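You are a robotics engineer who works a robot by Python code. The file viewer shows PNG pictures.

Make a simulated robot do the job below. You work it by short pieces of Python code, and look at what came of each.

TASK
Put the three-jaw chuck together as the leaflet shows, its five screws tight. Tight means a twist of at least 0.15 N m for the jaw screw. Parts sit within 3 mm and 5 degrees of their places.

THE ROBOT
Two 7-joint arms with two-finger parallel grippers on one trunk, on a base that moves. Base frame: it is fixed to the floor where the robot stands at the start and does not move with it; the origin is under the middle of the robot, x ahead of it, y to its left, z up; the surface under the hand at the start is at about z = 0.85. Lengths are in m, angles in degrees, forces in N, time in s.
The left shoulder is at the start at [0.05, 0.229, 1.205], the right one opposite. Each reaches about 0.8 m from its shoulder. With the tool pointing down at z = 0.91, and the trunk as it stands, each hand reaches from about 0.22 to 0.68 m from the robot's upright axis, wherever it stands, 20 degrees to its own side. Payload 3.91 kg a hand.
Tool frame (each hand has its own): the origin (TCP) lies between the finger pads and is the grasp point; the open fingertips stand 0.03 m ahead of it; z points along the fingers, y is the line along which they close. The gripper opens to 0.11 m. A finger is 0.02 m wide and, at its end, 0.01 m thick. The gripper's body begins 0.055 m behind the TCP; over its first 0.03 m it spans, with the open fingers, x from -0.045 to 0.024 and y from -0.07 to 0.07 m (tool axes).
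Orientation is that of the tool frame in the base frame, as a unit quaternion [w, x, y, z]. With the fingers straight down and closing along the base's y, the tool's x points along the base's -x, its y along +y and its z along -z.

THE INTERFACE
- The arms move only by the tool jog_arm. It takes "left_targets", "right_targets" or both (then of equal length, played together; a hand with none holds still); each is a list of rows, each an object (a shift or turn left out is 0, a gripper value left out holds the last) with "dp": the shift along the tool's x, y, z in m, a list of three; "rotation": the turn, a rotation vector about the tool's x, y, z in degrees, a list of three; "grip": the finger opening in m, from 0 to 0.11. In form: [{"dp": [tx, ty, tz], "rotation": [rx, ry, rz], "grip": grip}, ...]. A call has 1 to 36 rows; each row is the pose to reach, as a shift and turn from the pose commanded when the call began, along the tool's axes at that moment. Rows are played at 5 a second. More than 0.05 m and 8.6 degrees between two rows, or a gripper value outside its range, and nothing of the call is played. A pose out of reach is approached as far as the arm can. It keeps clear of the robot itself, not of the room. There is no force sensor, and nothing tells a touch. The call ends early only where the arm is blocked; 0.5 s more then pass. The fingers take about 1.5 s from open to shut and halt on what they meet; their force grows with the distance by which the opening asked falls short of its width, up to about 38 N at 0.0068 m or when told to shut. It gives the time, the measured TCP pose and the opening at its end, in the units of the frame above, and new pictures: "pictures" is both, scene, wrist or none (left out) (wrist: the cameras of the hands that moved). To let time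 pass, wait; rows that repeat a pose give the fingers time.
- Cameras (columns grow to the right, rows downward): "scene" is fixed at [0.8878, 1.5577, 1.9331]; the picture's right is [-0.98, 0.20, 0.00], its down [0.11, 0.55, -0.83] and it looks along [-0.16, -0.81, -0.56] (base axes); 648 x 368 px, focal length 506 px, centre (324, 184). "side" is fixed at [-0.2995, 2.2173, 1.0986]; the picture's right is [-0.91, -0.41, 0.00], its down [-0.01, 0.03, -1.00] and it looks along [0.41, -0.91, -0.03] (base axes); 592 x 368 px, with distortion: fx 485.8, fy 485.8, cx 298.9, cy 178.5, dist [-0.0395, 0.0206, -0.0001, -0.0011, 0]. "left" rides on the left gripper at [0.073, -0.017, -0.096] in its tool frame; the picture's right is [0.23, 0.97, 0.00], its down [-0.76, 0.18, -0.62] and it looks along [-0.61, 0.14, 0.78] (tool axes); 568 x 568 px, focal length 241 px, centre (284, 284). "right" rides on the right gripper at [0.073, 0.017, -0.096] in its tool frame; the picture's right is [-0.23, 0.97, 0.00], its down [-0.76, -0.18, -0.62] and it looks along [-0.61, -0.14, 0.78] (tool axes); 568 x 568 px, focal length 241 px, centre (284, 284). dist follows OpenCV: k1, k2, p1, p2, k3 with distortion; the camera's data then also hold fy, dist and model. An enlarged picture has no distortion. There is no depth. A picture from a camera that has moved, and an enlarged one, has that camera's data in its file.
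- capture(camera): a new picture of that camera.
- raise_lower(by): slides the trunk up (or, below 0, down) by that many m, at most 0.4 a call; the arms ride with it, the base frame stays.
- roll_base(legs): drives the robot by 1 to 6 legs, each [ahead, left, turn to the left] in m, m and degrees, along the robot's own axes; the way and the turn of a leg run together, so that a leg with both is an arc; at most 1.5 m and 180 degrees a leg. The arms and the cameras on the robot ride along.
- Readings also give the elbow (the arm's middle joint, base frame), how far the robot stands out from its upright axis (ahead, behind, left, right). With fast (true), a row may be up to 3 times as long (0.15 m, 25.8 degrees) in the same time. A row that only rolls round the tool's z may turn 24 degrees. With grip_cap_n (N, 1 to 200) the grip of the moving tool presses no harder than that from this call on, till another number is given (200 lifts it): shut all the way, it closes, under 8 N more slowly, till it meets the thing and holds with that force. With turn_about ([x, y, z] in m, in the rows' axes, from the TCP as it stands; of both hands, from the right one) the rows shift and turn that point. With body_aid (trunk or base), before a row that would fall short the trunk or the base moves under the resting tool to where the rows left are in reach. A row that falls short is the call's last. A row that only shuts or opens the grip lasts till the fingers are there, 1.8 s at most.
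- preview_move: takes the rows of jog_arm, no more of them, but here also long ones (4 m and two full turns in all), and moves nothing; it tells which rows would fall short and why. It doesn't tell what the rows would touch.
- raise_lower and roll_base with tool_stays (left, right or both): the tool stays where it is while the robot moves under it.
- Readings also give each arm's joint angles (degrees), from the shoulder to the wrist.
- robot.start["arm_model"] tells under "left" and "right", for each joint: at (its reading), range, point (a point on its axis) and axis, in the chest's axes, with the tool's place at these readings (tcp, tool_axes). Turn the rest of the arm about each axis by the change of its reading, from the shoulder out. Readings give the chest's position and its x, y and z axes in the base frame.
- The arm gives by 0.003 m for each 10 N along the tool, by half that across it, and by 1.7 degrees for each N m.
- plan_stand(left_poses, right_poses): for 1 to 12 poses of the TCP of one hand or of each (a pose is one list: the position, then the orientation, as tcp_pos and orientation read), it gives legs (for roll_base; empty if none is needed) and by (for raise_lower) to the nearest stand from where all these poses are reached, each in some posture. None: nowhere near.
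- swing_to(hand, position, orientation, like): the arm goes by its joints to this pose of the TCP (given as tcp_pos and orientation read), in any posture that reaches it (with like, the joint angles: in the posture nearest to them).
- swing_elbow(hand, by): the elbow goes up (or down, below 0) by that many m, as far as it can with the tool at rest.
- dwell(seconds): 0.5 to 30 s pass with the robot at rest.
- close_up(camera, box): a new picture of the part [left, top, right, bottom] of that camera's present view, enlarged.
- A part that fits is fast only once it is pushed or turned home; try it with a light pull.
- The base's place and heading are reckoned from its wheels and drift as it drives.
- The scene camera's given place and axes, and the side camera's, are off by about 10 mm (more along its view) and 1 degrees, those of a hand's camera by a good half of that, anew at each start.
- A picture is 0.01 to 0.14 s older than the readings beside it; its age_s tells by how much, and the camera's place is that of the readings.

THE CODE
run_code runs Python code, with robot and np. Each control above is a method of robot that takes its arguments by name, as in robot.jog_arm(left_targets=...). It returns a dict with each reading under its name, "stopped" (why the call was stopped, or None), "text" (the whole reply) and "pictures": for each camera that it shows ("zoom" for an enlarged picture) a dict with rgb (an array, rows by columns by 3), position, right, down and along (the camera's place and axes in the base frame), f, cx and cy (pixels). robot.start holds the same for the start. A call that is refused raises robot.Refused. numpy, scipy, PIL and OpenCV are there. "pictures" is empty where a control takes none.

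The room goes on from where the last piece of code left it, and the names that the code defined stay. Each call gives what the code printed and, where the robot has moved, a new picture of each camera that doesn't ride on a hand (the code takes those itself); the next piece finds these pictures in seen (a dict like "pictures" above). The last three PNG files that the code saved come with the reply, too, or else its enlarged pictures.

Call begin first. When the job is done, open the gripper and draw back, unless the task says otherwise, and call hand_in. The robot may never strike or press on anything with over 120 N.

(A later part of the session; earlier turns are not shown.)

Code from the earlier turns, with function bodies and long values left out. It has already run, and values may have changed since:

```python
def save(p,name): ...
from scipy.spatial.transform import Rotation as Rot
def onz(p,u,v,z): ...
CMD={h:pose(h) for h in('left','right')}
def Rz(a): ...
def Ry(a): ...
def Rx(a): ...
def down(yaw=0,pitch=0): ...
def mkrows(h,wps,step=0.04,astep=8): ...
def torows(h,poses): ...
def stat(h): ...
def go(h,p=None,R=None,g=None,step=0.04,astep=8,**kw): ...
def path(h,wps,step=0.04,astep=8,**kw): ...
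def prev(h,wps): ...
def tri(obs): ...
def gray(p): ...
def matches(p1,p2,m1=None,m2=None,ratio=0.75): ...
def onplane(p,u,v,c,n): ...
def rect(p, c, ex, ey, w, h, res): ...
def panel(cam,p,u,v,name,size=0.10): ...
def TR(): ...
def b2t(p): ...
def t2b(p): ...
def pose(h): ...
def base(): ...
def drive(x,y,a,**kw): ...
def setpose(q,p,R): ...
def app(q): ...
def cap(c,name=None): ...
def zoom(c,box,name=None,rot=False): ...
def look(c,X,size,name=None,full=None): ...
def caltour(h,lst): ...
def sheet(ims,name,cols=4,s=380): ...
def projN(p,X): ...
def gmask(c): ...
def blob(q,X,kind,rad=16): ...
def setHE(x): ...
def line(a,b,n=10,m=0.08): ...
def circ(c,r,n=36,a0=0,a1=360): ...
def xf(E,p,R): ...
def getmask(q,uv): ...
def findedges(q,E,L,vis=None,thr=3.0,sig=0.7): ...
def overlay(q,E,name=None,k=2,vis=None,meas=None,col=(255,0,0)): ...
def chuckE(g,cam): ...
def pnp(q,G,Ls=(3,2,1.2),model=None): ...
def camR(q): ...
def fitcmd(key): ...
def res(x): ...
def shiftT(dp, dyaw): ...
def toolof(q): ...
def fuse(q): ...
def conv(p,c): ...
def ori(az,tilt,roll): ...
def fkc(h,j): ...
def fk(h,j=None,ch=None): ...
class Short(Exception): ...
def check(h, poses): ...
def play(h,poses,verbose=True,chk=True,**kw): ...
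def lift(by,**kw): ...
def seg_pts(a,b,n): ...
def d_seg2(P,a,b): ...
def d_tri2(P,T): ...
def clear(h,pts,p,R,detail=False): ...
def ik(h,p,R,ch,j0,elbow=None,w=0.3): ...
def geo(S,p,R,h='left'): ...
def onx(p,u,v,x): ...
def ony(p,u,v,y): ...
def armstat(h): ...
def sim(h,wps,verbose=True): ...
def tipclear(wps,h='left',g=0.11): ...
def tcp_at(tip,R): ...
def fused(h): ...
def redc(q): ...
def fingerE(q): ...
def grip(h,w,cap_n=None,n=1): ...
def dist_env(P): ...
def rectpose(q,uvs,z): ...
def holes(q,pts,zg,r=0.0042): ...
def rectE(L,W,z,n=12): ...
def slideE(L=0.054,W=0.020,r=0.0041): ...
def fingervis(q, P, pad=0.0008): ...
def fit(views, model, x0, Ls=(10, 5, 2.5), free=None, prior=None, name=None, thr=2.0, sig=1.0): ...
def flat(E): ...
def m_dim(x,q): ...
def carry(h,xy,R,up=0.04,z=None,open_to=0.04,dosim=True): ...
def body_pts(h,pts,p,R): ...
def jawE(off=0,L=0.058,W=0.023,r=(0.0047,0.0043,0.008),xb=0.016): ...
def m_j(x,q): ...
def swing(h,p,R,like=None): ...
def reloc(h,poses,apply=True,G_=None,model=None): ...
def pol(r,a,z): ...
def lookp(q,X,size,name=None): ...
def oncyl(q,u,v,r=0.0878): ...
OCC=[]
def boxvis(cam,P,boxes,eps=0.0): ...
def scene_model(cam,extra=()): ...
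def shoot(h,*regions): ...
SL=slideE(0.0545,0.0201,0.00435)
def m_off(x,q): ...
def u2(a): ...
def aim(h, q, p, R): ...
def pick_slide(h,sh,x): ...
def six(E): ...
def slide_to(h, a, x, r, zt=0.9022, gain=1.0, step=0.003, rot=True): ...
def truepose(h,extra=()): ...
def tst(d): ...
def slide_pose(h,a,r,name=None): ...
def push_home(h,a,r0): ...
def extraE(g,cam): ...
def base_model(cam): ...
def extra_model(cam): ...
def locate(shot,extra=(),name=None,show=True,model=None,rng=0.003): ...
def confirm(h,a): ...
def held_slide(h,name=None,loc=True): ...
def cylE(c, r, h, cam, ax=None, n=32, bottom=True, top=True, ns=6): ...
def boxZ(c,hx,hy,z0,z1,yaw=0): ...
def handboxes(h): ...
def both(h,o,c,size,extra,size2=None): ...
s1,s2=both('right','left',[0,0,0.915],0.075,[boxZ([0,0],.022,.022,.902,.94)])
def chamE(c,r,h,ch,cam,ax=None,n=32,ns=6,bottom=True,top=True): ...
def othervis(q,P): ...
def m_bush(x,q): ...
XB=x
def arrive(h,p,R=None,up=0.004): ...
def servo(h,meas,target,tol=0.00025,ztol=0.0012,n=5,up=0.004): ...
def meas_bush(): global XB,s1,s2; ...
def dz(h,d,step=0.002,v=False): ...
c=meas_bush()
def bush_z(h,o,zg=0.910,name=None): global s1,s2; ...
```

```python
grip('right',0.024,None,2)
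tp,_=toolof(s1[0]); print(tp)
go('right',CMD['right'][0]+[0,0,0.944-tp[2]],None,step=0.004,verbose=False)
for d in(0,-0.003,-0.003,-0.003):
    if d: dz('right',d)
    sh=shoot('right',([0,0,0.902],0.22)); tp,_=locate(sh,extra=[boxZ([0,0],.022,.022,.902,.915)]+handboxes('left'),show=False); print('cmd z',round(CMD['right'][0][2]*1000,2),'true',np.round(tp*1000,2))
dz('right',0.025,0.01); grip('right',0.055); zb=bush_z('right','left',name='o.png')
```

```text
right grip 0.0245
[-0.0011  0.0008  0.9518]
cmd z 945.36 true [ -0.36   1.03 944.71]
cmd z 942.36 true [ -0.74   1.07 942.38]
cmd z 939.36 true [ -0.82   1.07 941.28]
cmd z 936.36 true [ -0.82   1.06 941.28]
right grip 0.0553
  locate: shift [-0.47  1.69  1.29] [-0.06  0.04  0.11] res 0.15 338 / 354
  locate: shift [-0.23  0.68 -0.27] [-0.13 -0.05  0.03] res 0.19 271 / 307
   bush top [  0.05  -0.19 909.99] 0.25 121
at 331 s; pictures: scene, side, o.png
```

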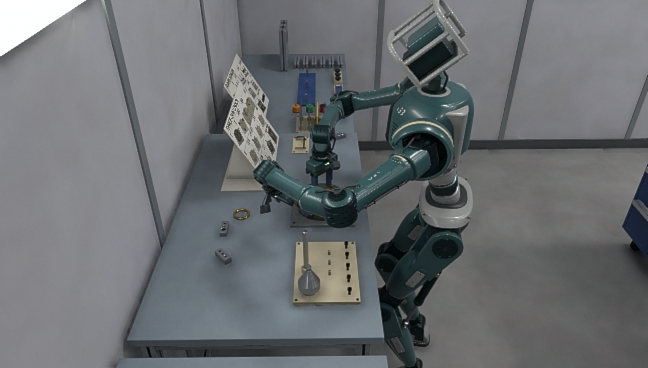

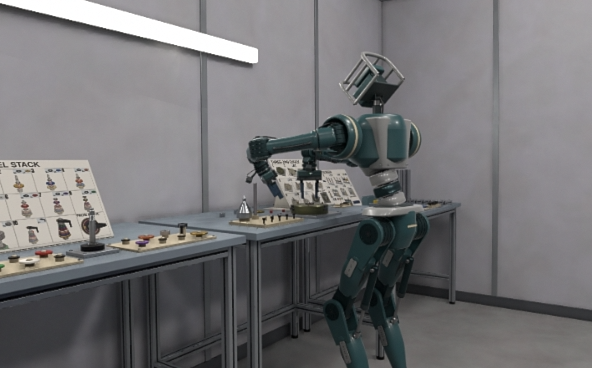

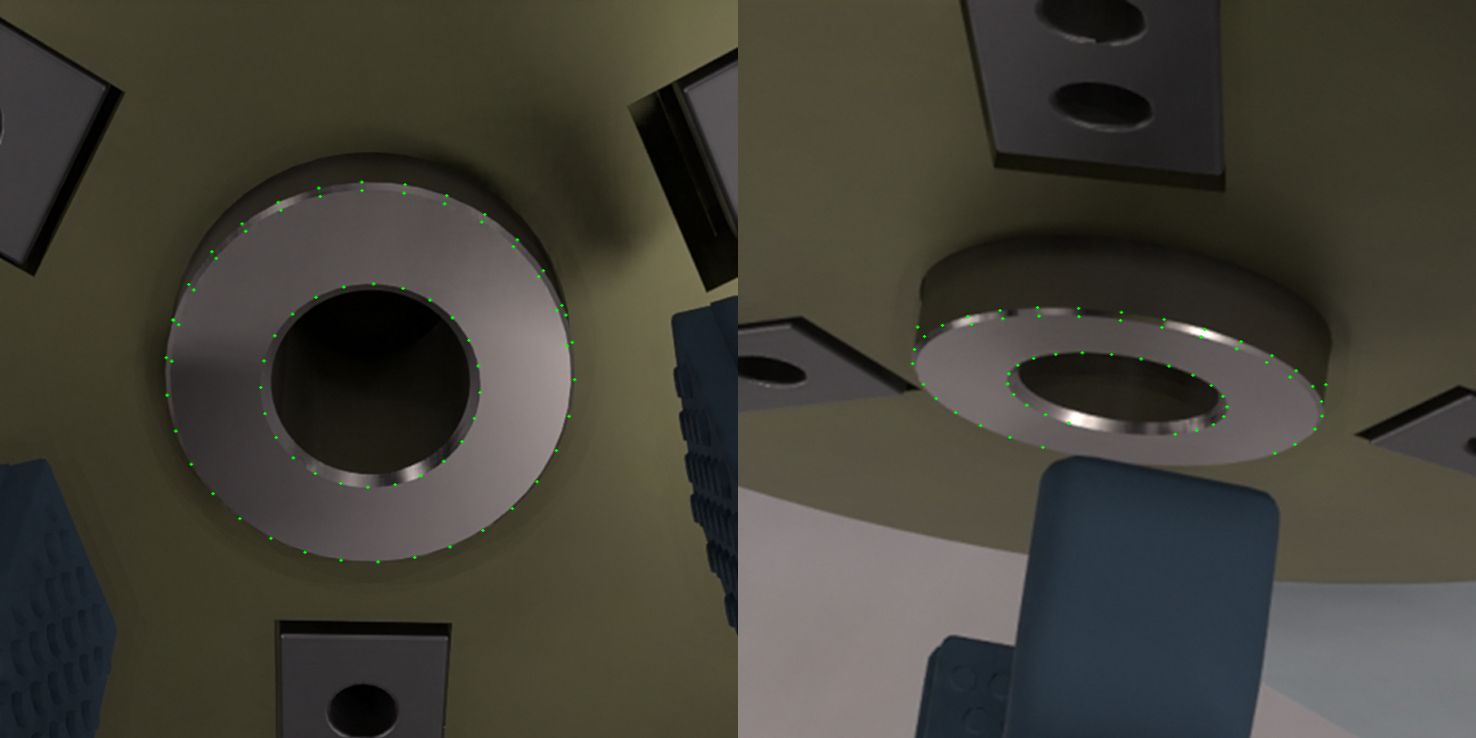

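```python
OCC[:]=[boxZ([0,0],.0215,.0215,.902,.9102),boxZ([0,0],.0215,.0215,.902,.9102,45)]
TIP={'left':0.031,'right':0.0313}
path('right',[([0,-0.02,1.02],None),([-0.03,-0.25,1.05],down(-45))])
def slide_r(sh,a,zimg=1):
    # radius of a seated slide from its top outline, height known
    best=None
    for r0 in np.arange(0.0615,0.0695,0.001):
        x,e,n=fit([sh[zimg]],lambda x,q:(lambda E:(E,np.ones(len(E),bool)))(xf(SL,Rz(a)@[x[0],x[1],0.902],Rz(a+x[2]))),[r0,0,0],Ls=(4,2),prior=np.array([.002,.0004,.5]))
        if best is None or n/(e+.3)>best[2]/(best[1]+.3): best=(x,e,n)
    print('  slide',a,np.round(best[0]*[1000,1000,1],2),round(best[1],2),best[2]); return best[0]
def repush(h,a,yaw=None,ztip=0.893,over=0.0025):
    R=down(a if yaw is None else yaw); z=ztip+TIP[h]
    path(h,[(pol(0.112,a,0.985),R,0.0),(pol(0.112,a,z),R,0.0)],step=0.02,verbose=False)
    sh=shoot(h,(pol(0.07,a,0.902),0.16)); tp,_=locate(sh); rt=(Rz(-a)@tp)[0]
    go(h,CMD[h][0]-(rt-0.0994+over)*u2(a),None,step=0.003,verbose=False)
    sh=shoot(h,(pol(0.0627,a,0.902),0.075),(pol(0.07,a,0.902),0.16)); tp,_=locate([sh[0],sh[2]]); setpose(sh[1],sh[0]['position'],camR(sh[0])); print('tool r',(Rz(-a)@tp)[0])
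    go(h,CMD[h][0]+0.012*u2(a),None,step=0.006,verbose=False); go(h,CMD[h][0]+[0,0,0.06],None,verbose=False); return sh
path('left',[(pol(0.16,50,1.03),down(230,10)),([0.08,0.11,1.02],down(140))])
sh=repush('left',60); slide_r(sh,60); save(sh[2],'z.png')
```

```text
right t 333.1 p [-0.0287 -0.2491  1.0491] err mm [ 1.3  0.9 -0.9] rot [ 0.  -0.3  0.2] g 0.0553 j [84.1, 47.4, -76.2, 118.1, -89.2, 100.1, -76.9]
left t 336.6 p [0.0828 0.1087 1.0217] err mm [ 2.8 -1.3  1.7] rot [-0.2  0.2 -0.3] g 0.11 j [87.0, 49.9, -85.3, 110.9, -90.7, 92.8, 32.6]
  locate: shift [-0.08  0.48  0.93] [0.06 0.06 0.05] res 0.21 198 / 203
  locate: shift [-0.24 -0.27  0.53] [ 0.01 -0.05  0.11] res 0.18 204 / 206
tool r 0.09933708854284919
  slide 60 [62.84 -0.01  0.05] 0.17 75
at 343 s; pictures: scene, side, z.png
```

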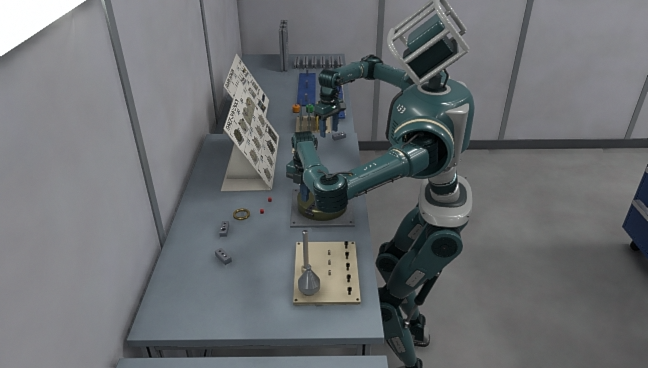

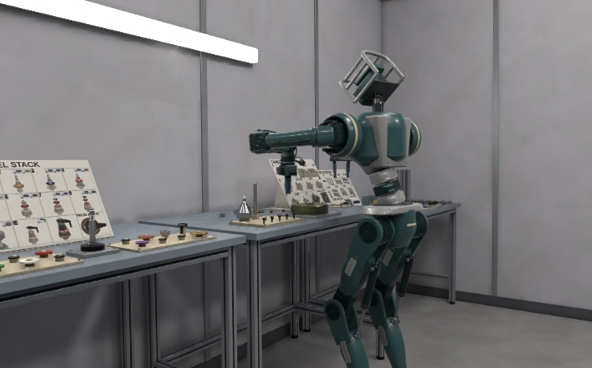

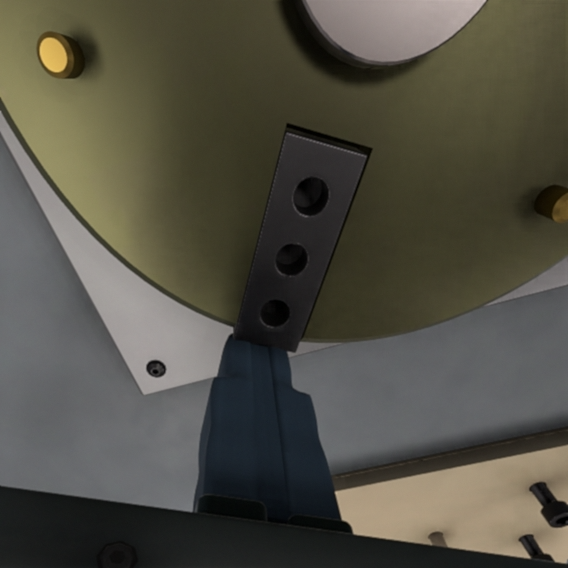

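```python
go('left',[0.08,0.14,1.03],down(60),g=0.05)
drive(base()[0],base()[1],-25)
wp=[([0.30,0.25,0.94],down(55),0.045)]; sim('left',wp); path('left',wp)
sh=shoot('left',([0.315,0.262,0.868],0.1)); save(sh[0],'l.png'); save(sh[1],'z.png')
```

```text
left t 343.7 p [0.0815 0.14   1.0318] err mm [ 1.5 -0.   1.8] rot [-0.4 -0.   0.1] g 0.0498 j [87.5, 55.4, -84.4, 112.9, -89.8, 93.5, -50.6]
None [ -0.3778   0.006  -25.0566]
worst (0.09904759623282913, 'elbow', 'rod', array([0.3 , 0.25, 0.94])) end j [  79.   61.  -87.   62.  -91.   81. -100.] elbow [0.0235 0.3588 1.176 ]
left t 347.1 p [0.2988 0.2502 0.9409] err mm [-1.2  0.2  0.9] rot [-0.3  0.3 -0.2] g 0.0452 j [76.8, 61.4, -84.6, 61.4, -92.2, 81.6, -100.3]
at 347 s; pictures: scene, side, l.png, z.png
```

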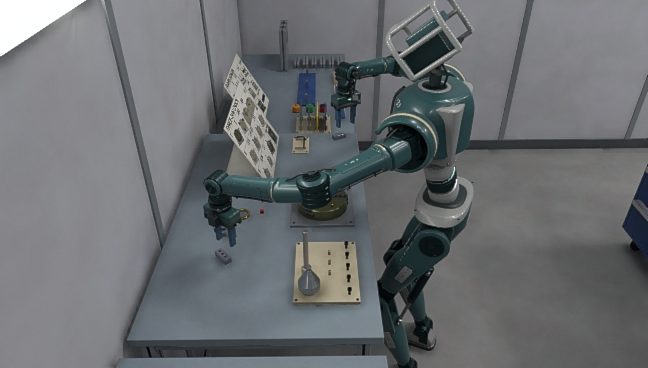

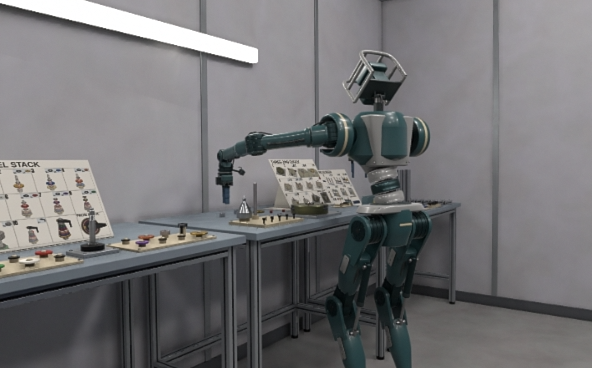

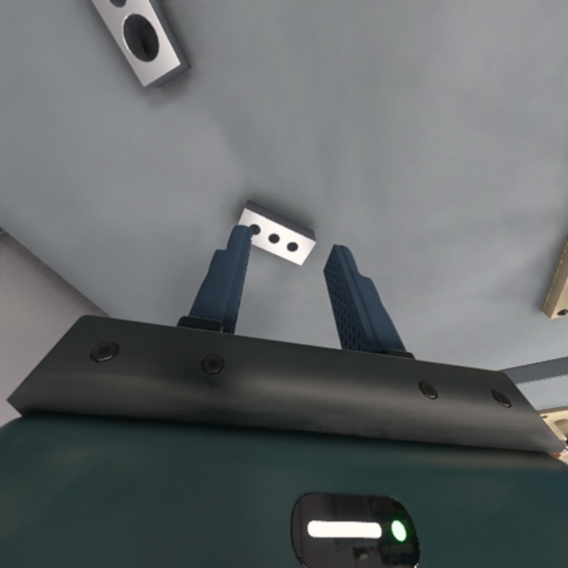

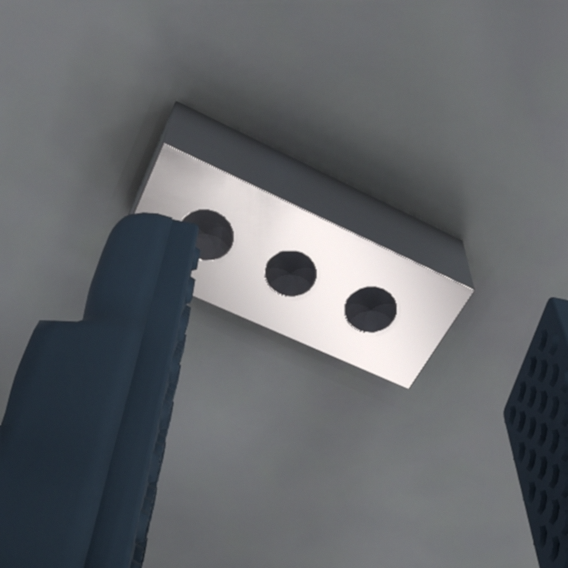

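```python
c=onz(sh[1],291,273,0.869); d=onz(sh[1],371,309,0.869)-onz(sh[1],208,234,0.869); ya=np.degrees(np.arctan2(d[1],d[0])); print(c,ya)
go('left',c+0.025*u2(ya)+[0,0,0.06],down(ya),g=0.05)
sh=shoot('left',(c,0.08)); save(sh[1],'z.png')
```

```text
[0.3132 0.2596 0.869 ] 130.28604722840763
left t 349.6 p [0.2948 0.2792 0.9288] err mm [-2.2  0.6 -0.2] rot [-0.2  0.1  0.3] g 0.0505 j [73.5, 63.7, -82.4, 60.4, -92.6, 80.1, -27.9]
at 350 s; pictures: scene, side, z.png
```

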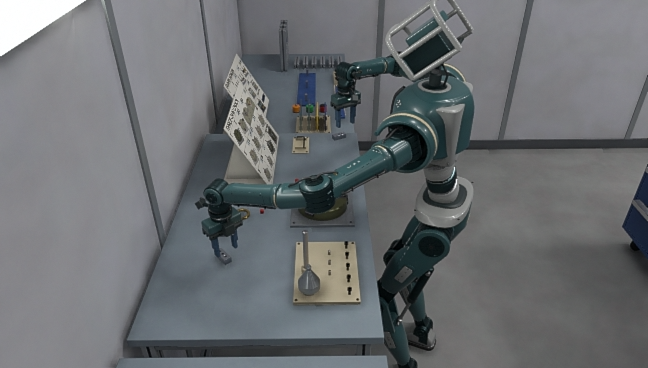

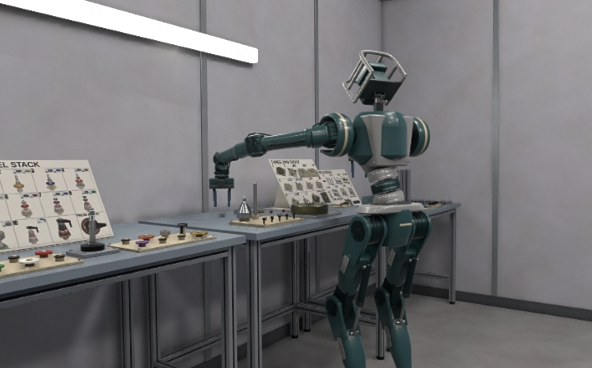

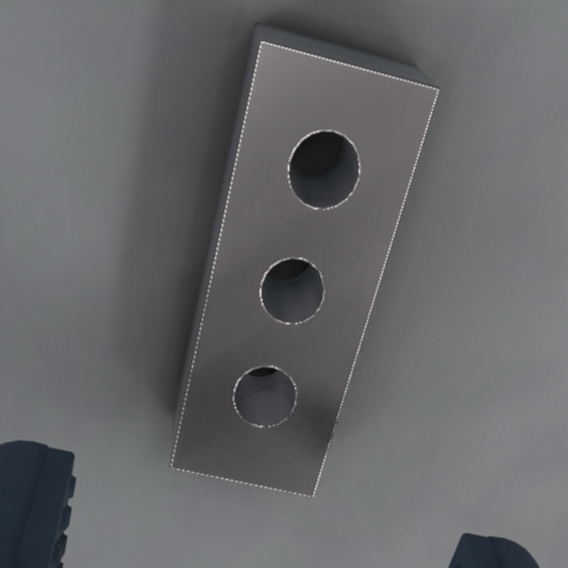

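```python
def jaw_ends(q,corners,mid,z=0.869):
    cs=np.array([onz(q,u,v,z) for u,v in corners]); m=onz(q,*mid,z); d=(cs[3]+cs[2]-cs[0]-cs[1]); ya=np.degrees(np.arctan2(d[1],d[0]))
    loc=(cs-m)@Rz(ya); print(np.round(loc[:,:2]*1000,2),ya); return m,ya,(loc[:,0].mean())
m,ya,off=jaw_ends(sh[1],[(261,41),(439,89),(314,496),(171,467)],(292,290.5))
def m_j(x,q):
    E=jawE(x[4],x[5],x[6],x[7:10],x[10]); return xf(E,x[:3],Rz(x[3])),np.ones(len(E),bool)
x,e,n=fit([sh[1]],m_j,[*m,ya,off,0.0585,0.0232,0.0047,0.0045,0.0047,0.016],Ls=(5,3,2),prior=np.array([.002,.002,.002,2,.001,.001,.0005,.0003,.0003,.0003,.0001]),name='o.png'); print(np.round(x*1000,2),e,n)
```

```text
[[-28.01 -11.49]
 [-28.03  11.71]
 [ 30.08  11.74]
 [ 30.14 -11.52]] 130.62403777402736
[   312.      259.37    868.26 130558.42      0.89     58.47     23.59
      4.57      4.35      4.53     15.88] 0.10663963388069818 89
at 350 s; pictures: o.png
```

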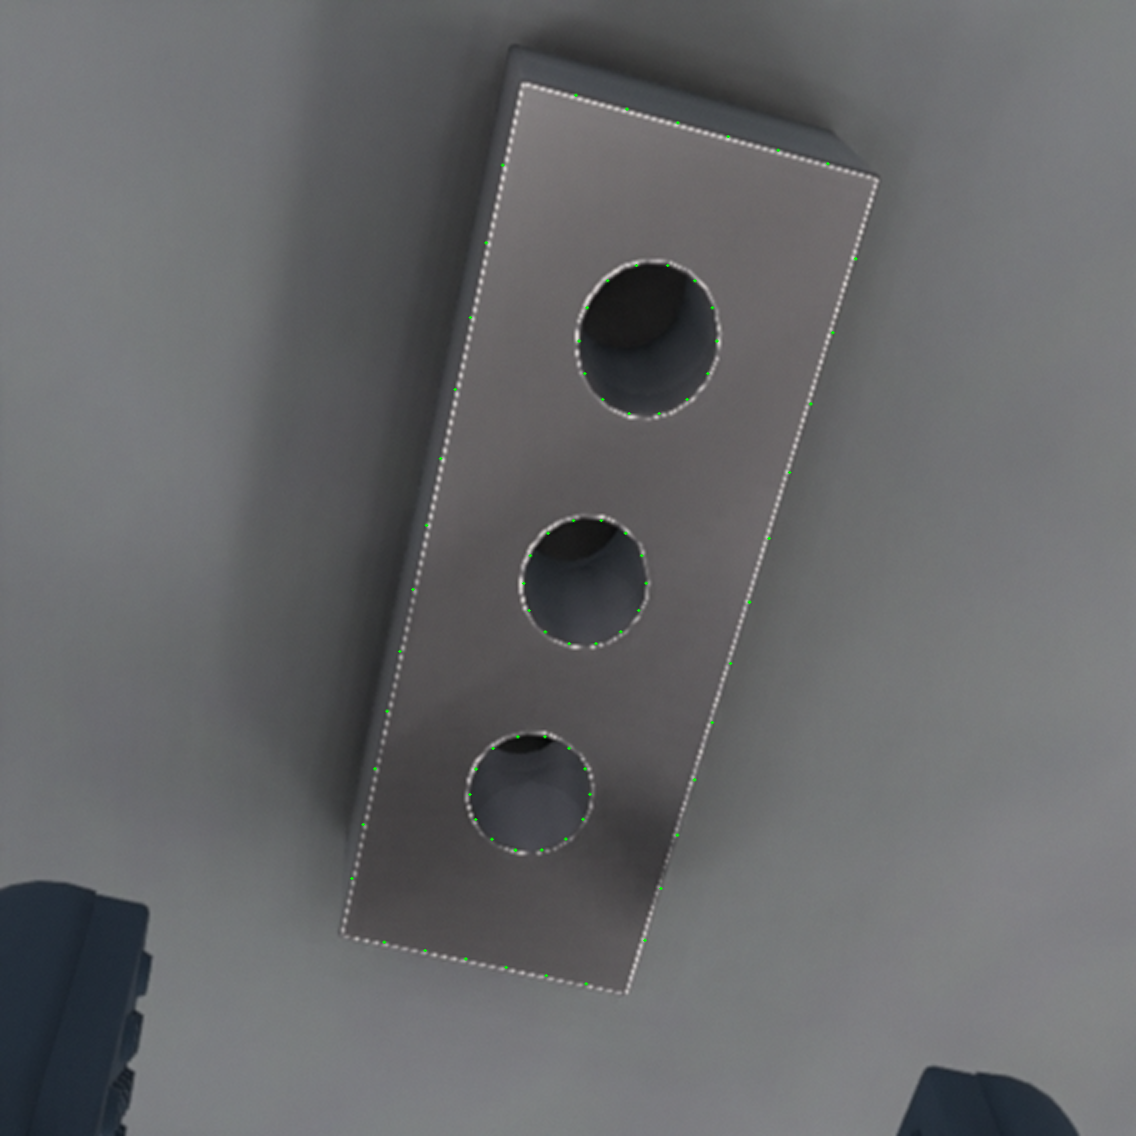

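```python
JE=jawE(0.001,0.0584,0.0235,(0.00455,0.00435,0.00455)); JS=jawE(0.001,0.0584,0.0235,(0.00455,0.00435,0.0081))
def pick_flat(h,sh,c,yaw,ztip,wopen,wexp,cap_n=200,up=0.0):
    R=down(yaw); p=np.array([c[0],c[1],ztip+TIP[h]]); tp=toolof(sh[0])[0]; p=p+0.6*(CMD[h][0]-tp)
    go(h,p+[0,0,0.022],R,g=wopen,verbose=False); go(h,p,R,step=0.008,verbose=False)
    w=grip(h,0,cap_n,3); assert abs(w-wexp)<0.0012,w
    if up: go(h,p+[0,0,up],R,step=0.02,verbose=False)
pick_flat('left',sh,x[:3],x[3],0.856,0.04,0.0236)
carry('left',(0.165,0.125),down(180),open_to=0.04)
wp=[([0.33,0.14,0.935],down(90),0.045)]; sim('left',wp); path('left',wp)
sh=shoot('left',([0.33,0.12,0.868],0.1))
x,e,n=fit([sh[1]],flat(JS),[0.329,0.12,0.869,90],Ls=(25,12,5,2),prior=np.array([.01,.01,.001,5]),name='o.png'); print(np.round(x*1000,2),e,n)
```

```text
left grip 0.023
worst (0.07374848635555206, 'fore', 'rod', array([0.165, 0.125, 0.895])) end j [  68.   64.  -85.   99. -102.   77.   61.] elbow [0.0087 0.3719 1.156 ]
left t 355.6 p [0.1646 0.1241 0.8957] err mm [-0.4 -0.9  0.2] rot [-0.   0.1 -0.2] g 0.023 j [68.8, 63.9, -85.8, 99.5, -101.6, 77.1, 61.4]
left t 356.2 p [0.1626 0.1242 0.8868] err mm [-2.4 -0.8 -1. ] rot [-0.   0.1 -0.2] g 0.023 j [67.9, 63.5, -86.0, 99.0, -102.2, 76.1, 61.3]
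left grip 0.0396
left t 358.1 p [0.1633 0.1254 0.927 ] err mm [-1.7  0.4 -0.5] rot [-0.1 -0.  -0.2] g 0.0396 j [72.5, 65.4, -85.4, 101.9, -99.4, 80.6, 61.7]
worst (0.08754613963098773, 'elbow', 'rod', array([0.261, 0.134, 0.932])) end j [ 79.  43. -85.  48. -94.  82. -61.] elbow [0.0616 0.2688 1.1667]
left t 361.2 p [0.3276 0.1413 0.9351] err mm [-2.4  1.3  0.1] rot [-0.2 -0.   0. ] g 0.0447 j [77.8, 44.0, -83.6, 49.1, -95.2, 82.5, -60.2]
[  329.4    121.7    868.05 90416.07] 0.5256537830365129 82
at 361 s; pictures: scene, side, o.png
```

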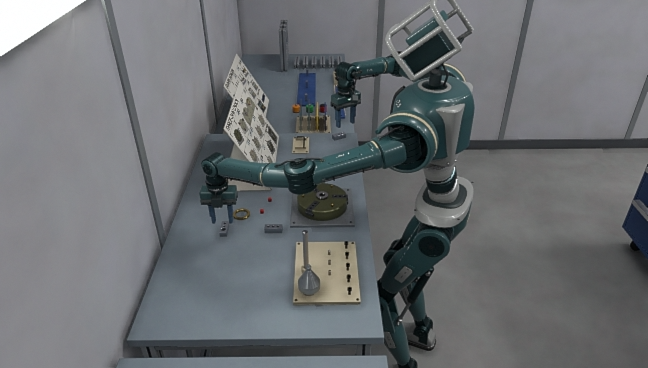

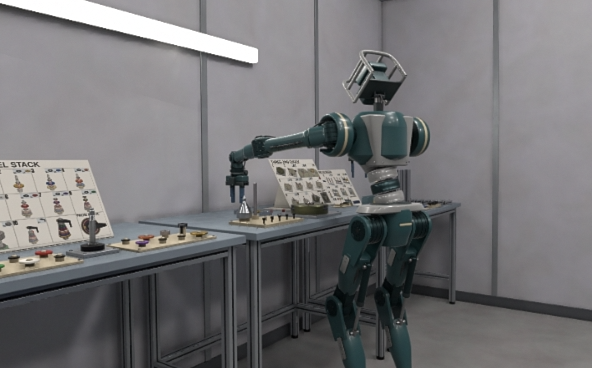

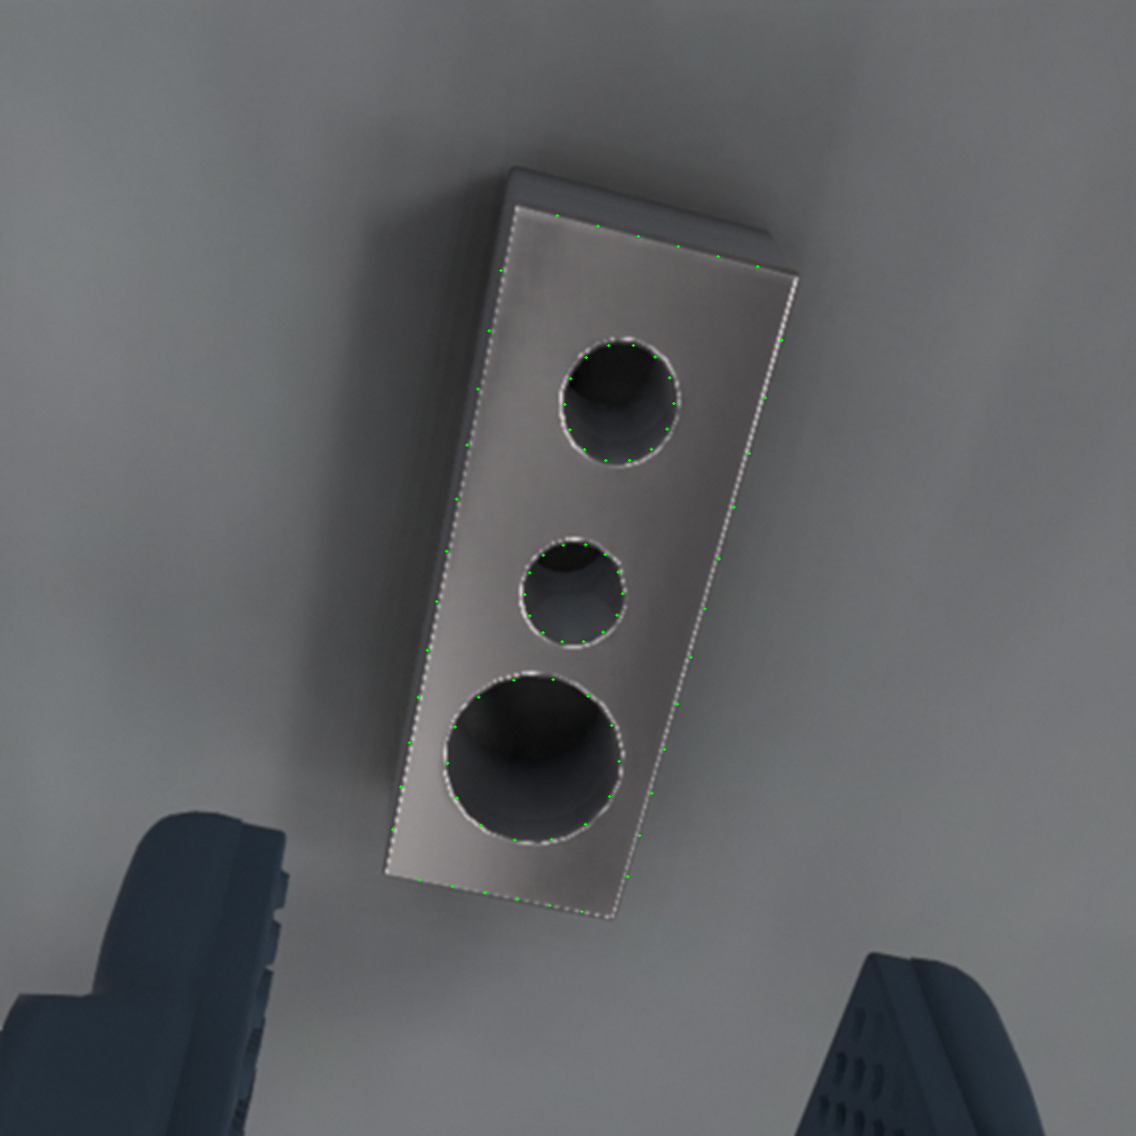

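```python
pick_flat('left',sh,x[:3],x[3],0.856,0.04,0.0233)
carry('left',(0.175,0.205),down(0),open_to=0.04)
wp=[([0.24,0.10,0.95],down(45)),([0.281,0.045,0.935],down(90),0.085)]; sim('left',wp); path('left',wp)
sh=shoot('left',([0.28,0.031,0.857],0.09)); save(sh[0],'l.png'); save(sh[1],'z.png')
```

```text
left grip 0.0238
worst (0.07244771525905391, 'fore', 'rod', array([0.175, 0.205, 0.895])) end j [  70.   74.  -89.   98.  -98.   73. -130.] elbow [-0.0226  0.4123  1.1766]
left t 367.8 p [0.1732 0.2047 0.8954] err mm [-1.8 -0.3  0.3] rot [-0.   0.1  0.1] g 0.0238 j [68.1, 74.2, -87.4, 98.3, -98.8, 72.7, -129.6]
left t 368.5 p [0.1735 0.2056 0.8881] err mm [-1.5  0.6  0.7] rot [-0.1  0.1  0.1] g 0.0238 j [67.2, 73.7, -87.7, 97.6, -99.1, 71.6, -129.6]
left grip 0.0394
left t 370.2 p [0.1739 0.207  0.9282] err mm [-1.1  2.   1.1] rot [-0.1 -0.   0.1] g 0.0394 j [70.5, 75.7, -84.9, 100.3, -97.2, 77.3, -129.8]
worst (0.050004604928862086, 'cam', 'panel', array([0.281, 0.045, 0.935])) end j [ 76.  40. -81.  62. -99.  84. -43.] elbow [0.0636 0.2501 1.1572]
left t 372.9 p [0.2805 0.0448 0.9364] err mm [-0.5 -0.2  1.4] rot [ 0.1  0.1 -0.1] g 0.0849 j [78.8, 40.1, -86.0, 62.7, -96.2, 83.3, -42.4]
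at 373 s; pictures: scene, side, l.png, z.png
```

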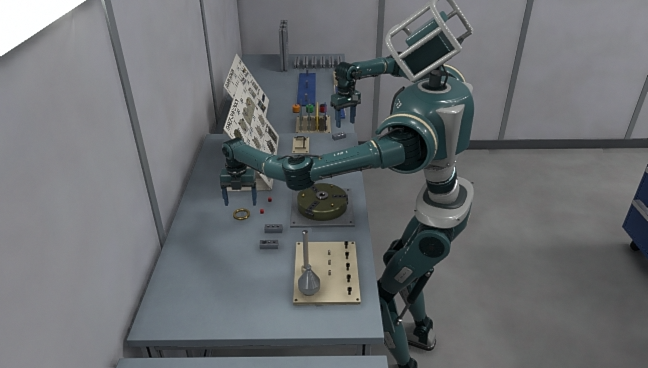

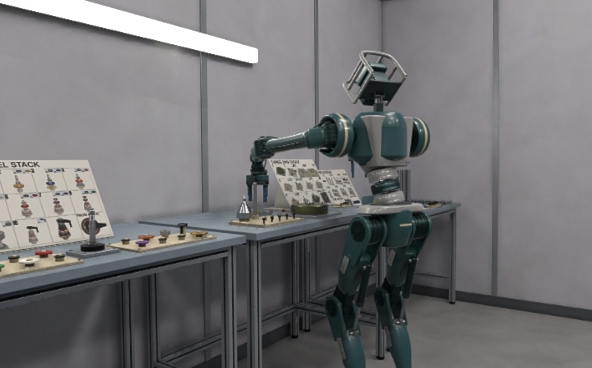

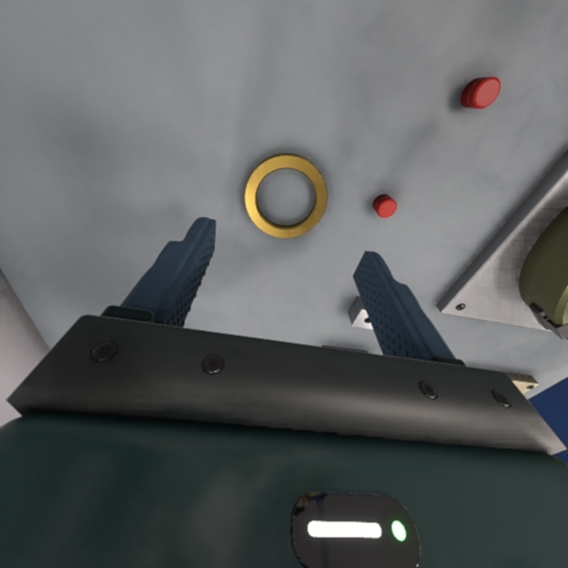

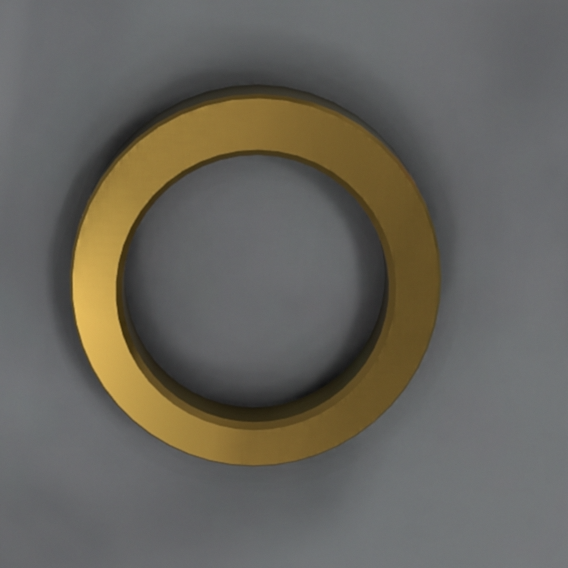

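```python
def ringE(c,ro,h,ri,cam,ax=None):
    R=np.eye(3) if ax is None else ax
    E,V=chamE(c,ro,h,0.0005,cam,R); e=xf(circ([0,0,0],ri,28),c,R)
    return np.vstack([E,e]),np.r_[V,np.ones(28,bool)]
c=onz(sh[1],256,287,0.857)
x,e,n=fit([sh[1]],lambda x,q:ringE(x[:3],x[3],x[4],x[5],q['position']),[*c,0.029,0.007,0.022],Ls=(10,5,2.5),free=[0,1,3,4,5],name='o.png'); print(np.round(x*1000,2),e,n); XR=x
R=down(90); p=np.array([x[0],x[1],0.8518+TIP['left']]); p=p+0.6*(CMD['left'][0]-toolof(sh[0])[0])
go('left',p+[0,0,0.02],R,g=0.072); go('left',p,R,step=0.006); w=grip('left',0,200,3)
sh=shoot('left',([0.28,0.031,0.857],0.09)); tp,tR=toolof(sh[0]); print(tp)
x,e,n=fit([sh[1]],lambda x,q:ringE(x[:3],x[3],x[4],x[5],q['position']),XR,Ls=(10,5,2.5),free=[0,1,2]); print(np.round(x*1000,2),e,n,tR.T@(x[:3]-tp)*1000); RIN=tR.T@(x[:3]-tp)
go('left',p+[0,0,0.08],R,step=0.02); cap('left','l.png')
```

```text
[283.94  33.43 857.    29.35   9.77  21.5 ] 0.9172902800770393 82
left t 373.6 p [0.2847 0.0347 0.9039] err mm [0.2 1.1 1.7] rot [ 0.1  0.1 -0.1] g 0.0717 j [76.1, 36.3, -86.5, 57.4, -97.0, 80.0, -43.7]
left t 374.8 p [0.2819 0.0342 0.8819] err mm [-2.7  0.7 -0.3] rot [ 0.1  0.1 -0.1] g 0.0717 j [74.2, 35.4, -86.8, 55.7, -97.4, 77.9, -44.3]
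left grip 0.0578
[0.2816 0.0339 0.8828]
[282.85  33.47 858.51  29.35   9.77  21.5 ] 1.1641761436176845 54 [ 0.3763 -1.2387 24.3195]
left t 377.1 p [0.2848 0.0346 0.9647] err mm [0.3 1.  2.5] rot [-0.1  0.1 -0.1] g 0.0578 j [81.5, 38.4, -85.0, 61.3, -95.7, 86.5, -42.3]
at 377 s; pictures: scene, side, o.png, l.png
```

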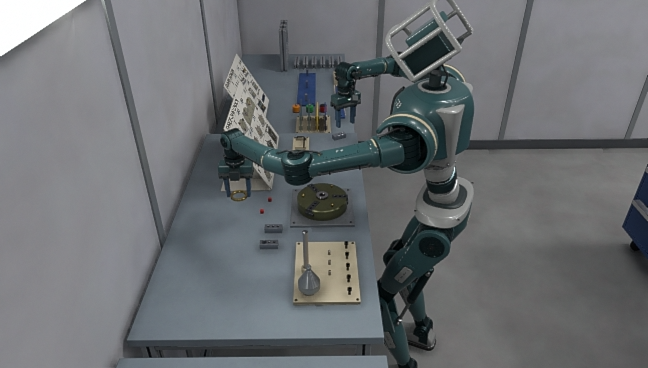

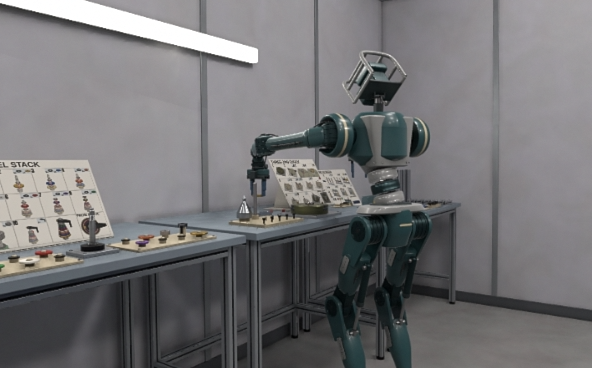

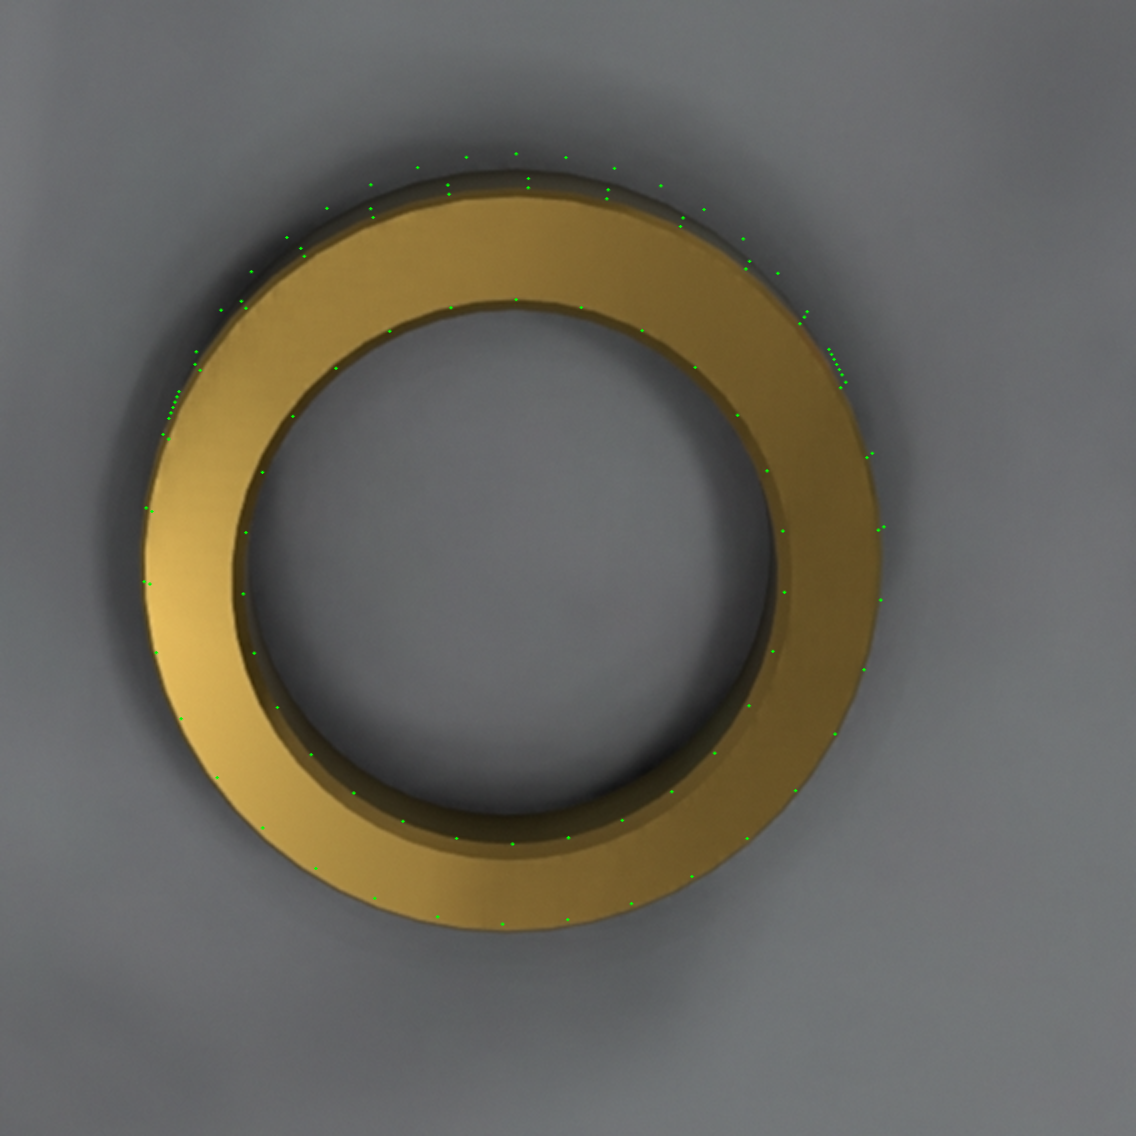

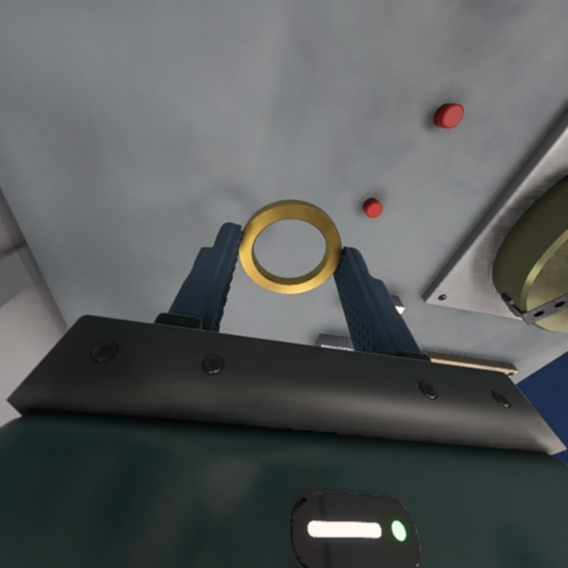

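```python
go('left',[0.14,0.20,1.05],down(30))
drive(-0.41,0.0,-5)
def reloc2(h,poses,g=0.11):
    T=[];A=[]
    for p,R in poses:
        go(h,p,R,g=g,verbose=False); sh=shoot(h,([0,0,0.89],0.24)); p0,R0=toolof(sh[0]); p1,R1=locate(sh,rng=0.009)
        dy=np.degrees(Rot.from_matrix(R1@R0.T).as_rotvec()[2]); A.append(dy); T.append(p1-Rz(dy)@p0)
    dy=np.mean(A); t=np.mean(T,0); print('frame fix',t*1000,dy); shiftT(-Rz(-dy)@t,-dy)
print(pose('left')[0],pose('right')[0])
go('left',[0.10,0.24,1.08],down(20))
reloc2('right',[([0,-0.02,1.0],down(0)),([0,0.0,0.99],down(-60)),([0,0,0.98],down(-120)),([-0.01,-0.01,0.99],down(-180))])
OBSR=(pol(0.165,-100,0.968),down(80,30))
wp=[(pol(0.12,-100,1.02),down(-230,5)),(pol(0.165,-100,1.01),down(-280,20)),OBSR]; sim('right',wp)
for w_ in wp: path('right',[w_])
armstat('right')
```

```text
left t 379.1 p [0.1383 0.202  1.0512] err mm [-1.7  2.   1.2] rot [-0.2  0.2 -0.2] g 0.0578 j [85.1, 81.3, -78.9, 111.7, -88.2, 96.0, -94.9]
None [-0.4107 -0.0018 -5.0566]
[0.0067 0.3599 1.0511] [-0.0324 -0.2107  1.0499]
left t 382.5 p [0.1001 0.2372 1.0795] err mm [ 0.1 -2.8 -0.5] rot [ 0.  -0.1 -0.1] g 0.0578 j [88.5, 52.5, -77.3, 94.2, -90.2, 101.6, -113.7]
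  locate: shift [0.21 1.17 0.19] [-0.01 -0.01  0.2 ] res 0.15 418 / 461
  locate: shift [0.07 1.06 0.97] [-0.12 -0.04  0.26] res 0.18 449 / 467
  locate: shift [0.16 0.87 0.29] [-0.09  0.03  0.11] res 0.19 461 / 475
  locate: shift [0.11 0.85 0.36] [0.01 0.05 0.2 ] res 0.17 455 / 468
frame fix [0.115  0.9963 0.4531] 0.1929516726198106
worst (0.13318871554576028, 'body', 'chuck', array([-0.011, -0.025,  0.995])) end j [ 47.  51. -55. 119. -99.  75. 153.] elbow [-0.2376 -0.4806  1.0784]
right t 392.0 p [-0.0194 -0.1169  1.0194] err mm [ 1.4  1.3 -0.6] rot [ 0.1 -0.1  0.2] g 0.1098 j [74.8, 31.1, -73.1, 110.1, -95.1, 100.0, 122.0]
right t 393.9 p [-0.0288 -0.1631  1.0102] err mm [-0.1 -0.6  0.2] rot [ 0.1 -0.1 -0.3] g 0.1098 j [63.4, 49.1, -63.8, 120.5, -96.0, 83.9, 161.9]
right t 394.7 p [-0.0289 -0.1626  0.9701] err mm [-0.2 -0.1  2.1] rot [ 0.1  0.1 -0.2] g 0.1098 j [53.6, 53.9, -62.7, 119.5, -96.3, 70.0, 153.3]
shoulder [-0.3776 -0.2381  1.2127] elbow [-0.2338 -0.4908  1.1032] wrist [-0.0456 -0.2583  1.1333] [(0.14, 'body', 'chuck'), (0.142, 'cam', 'table'), (0.153, 'body', 'table'), (0.157, 'flange', 'chuck')] chest z 1.2127070648518146
at 395 s; pictures: scene, side, 909_zoom.png, 913_zoom.png, 917_zoom.png
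```

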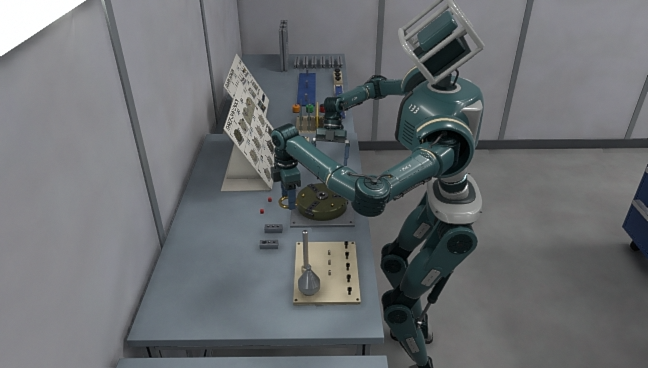

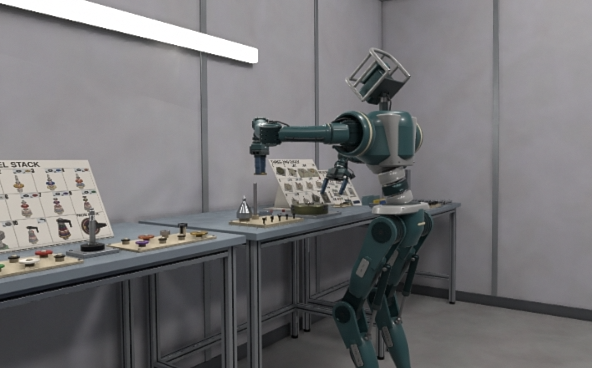

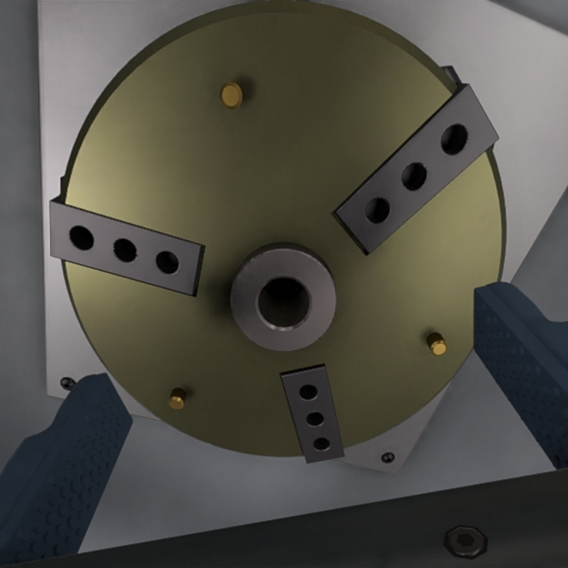

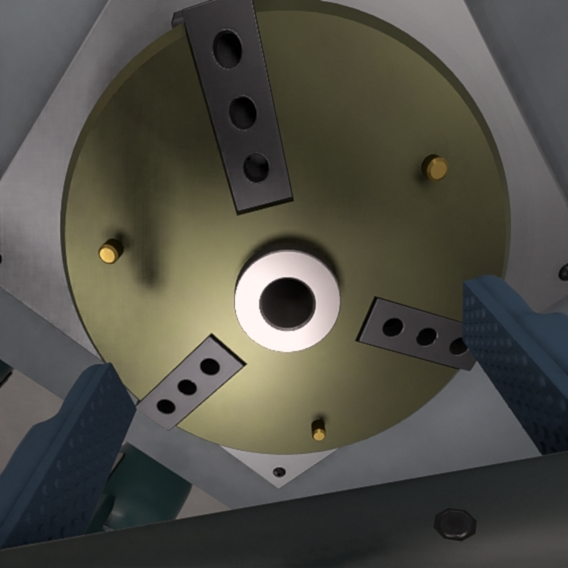

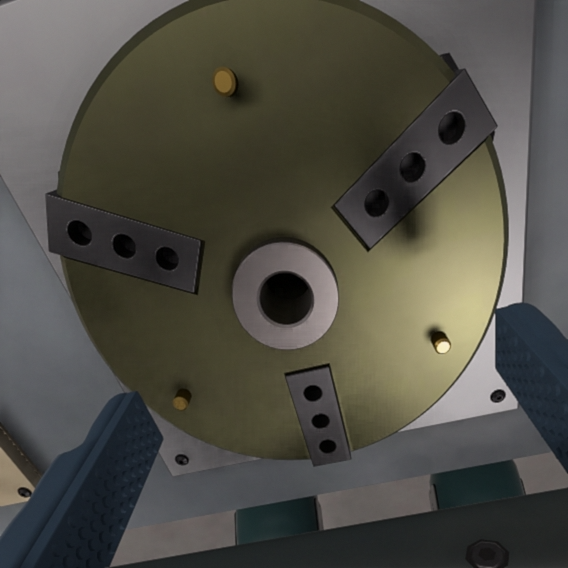

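```python
R=down(0); wp=[([0.02,0.05,1.0],R),([0,0,0.965],R),([0,0,0.947],R)]; sim('left',wp); path('left',wp,step=0.025)
def m_ring(x,q):
    ax=Rx(x[6])@Ry(x[7]); cam=q['position']; E,V=chamE(x[:3],x[3],x[4],0.0005,cam,ax)
    e=xf(circ([0,0,0],x[5],28),x[:3],ax); E=np.vstack([E,e]); V=np.r_[V,np.ones(28,bool)]
    return E,V&othervis(q,E[:,:3])
RB=[boxZ([0,0],.03,.03,.902,.925)]
s1,s2=both('left','right',[0,0,0.915],0.085,RB)
tp,tR=toolof(s1[0]); x0=np.r_[tp+tR@[0.0,0,0.0255],0.029,0.0068,0.0222,0,0]
best=None
for dx in(-.001,0,.001):
    for dz_ in(-.001,0,.001):
        r=fit([s1[1],s2[1]],m_ring,x0+np.r_[dx,0,dz_,0,0,0,0,0],Ls=(6,3,2),prior=np.array([.002,.002,.002,.0003,.001,.0005,1,1]))
        if best is None or r[2]/(r[1]+.3)>best[2]/(best[1]+.3): best=r
x,e,n=fit([s1[1],s2[1]],m_ring,best[0],Ls=(2,),name='o.png'); print(np.round(x[:6]*1000,2),x[6:],e,n,'in tool',tR.T@(x[:3]-tp)*1000); XR=x; RIN=tR.T@(x[:3]-tp)
```

```text
worst (0.0859979613988755, 'body', 'chuck', array([0.   , 0.   , 0.947])) end j [  76.   23.  -88.  103. -103.   90.  -95.] elbow [-0.0477  0.2968  1.143 ]
left t 397.7 p [-0.0006 -0.0003  0.9462] err mm [-0.6 -0.3 -0.8] rot [ 0.1  0.2 -0. ] g 0.0578 j [76.4, 22.7, -88.2, 102.8, -102.8, 89.5, -95.3]
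  locate: shift [-0.17  0.68  0.09] [ 0.04 -0.08 -0.03] res 0.13 295 / 330
  locate: shift [-0.76 -0.1  -0.66] [ 0.04 -0.01  0.02] res 0.19 265 / 297
[ -0.08   0.69 920.73  29.2    7.45  22.03] [ 0.2819 -0.2179] 0.2232436569117973 134 in tool [-0.744   0.032  25.6651]
at 398 s; pictures: scene, side, o.png
```

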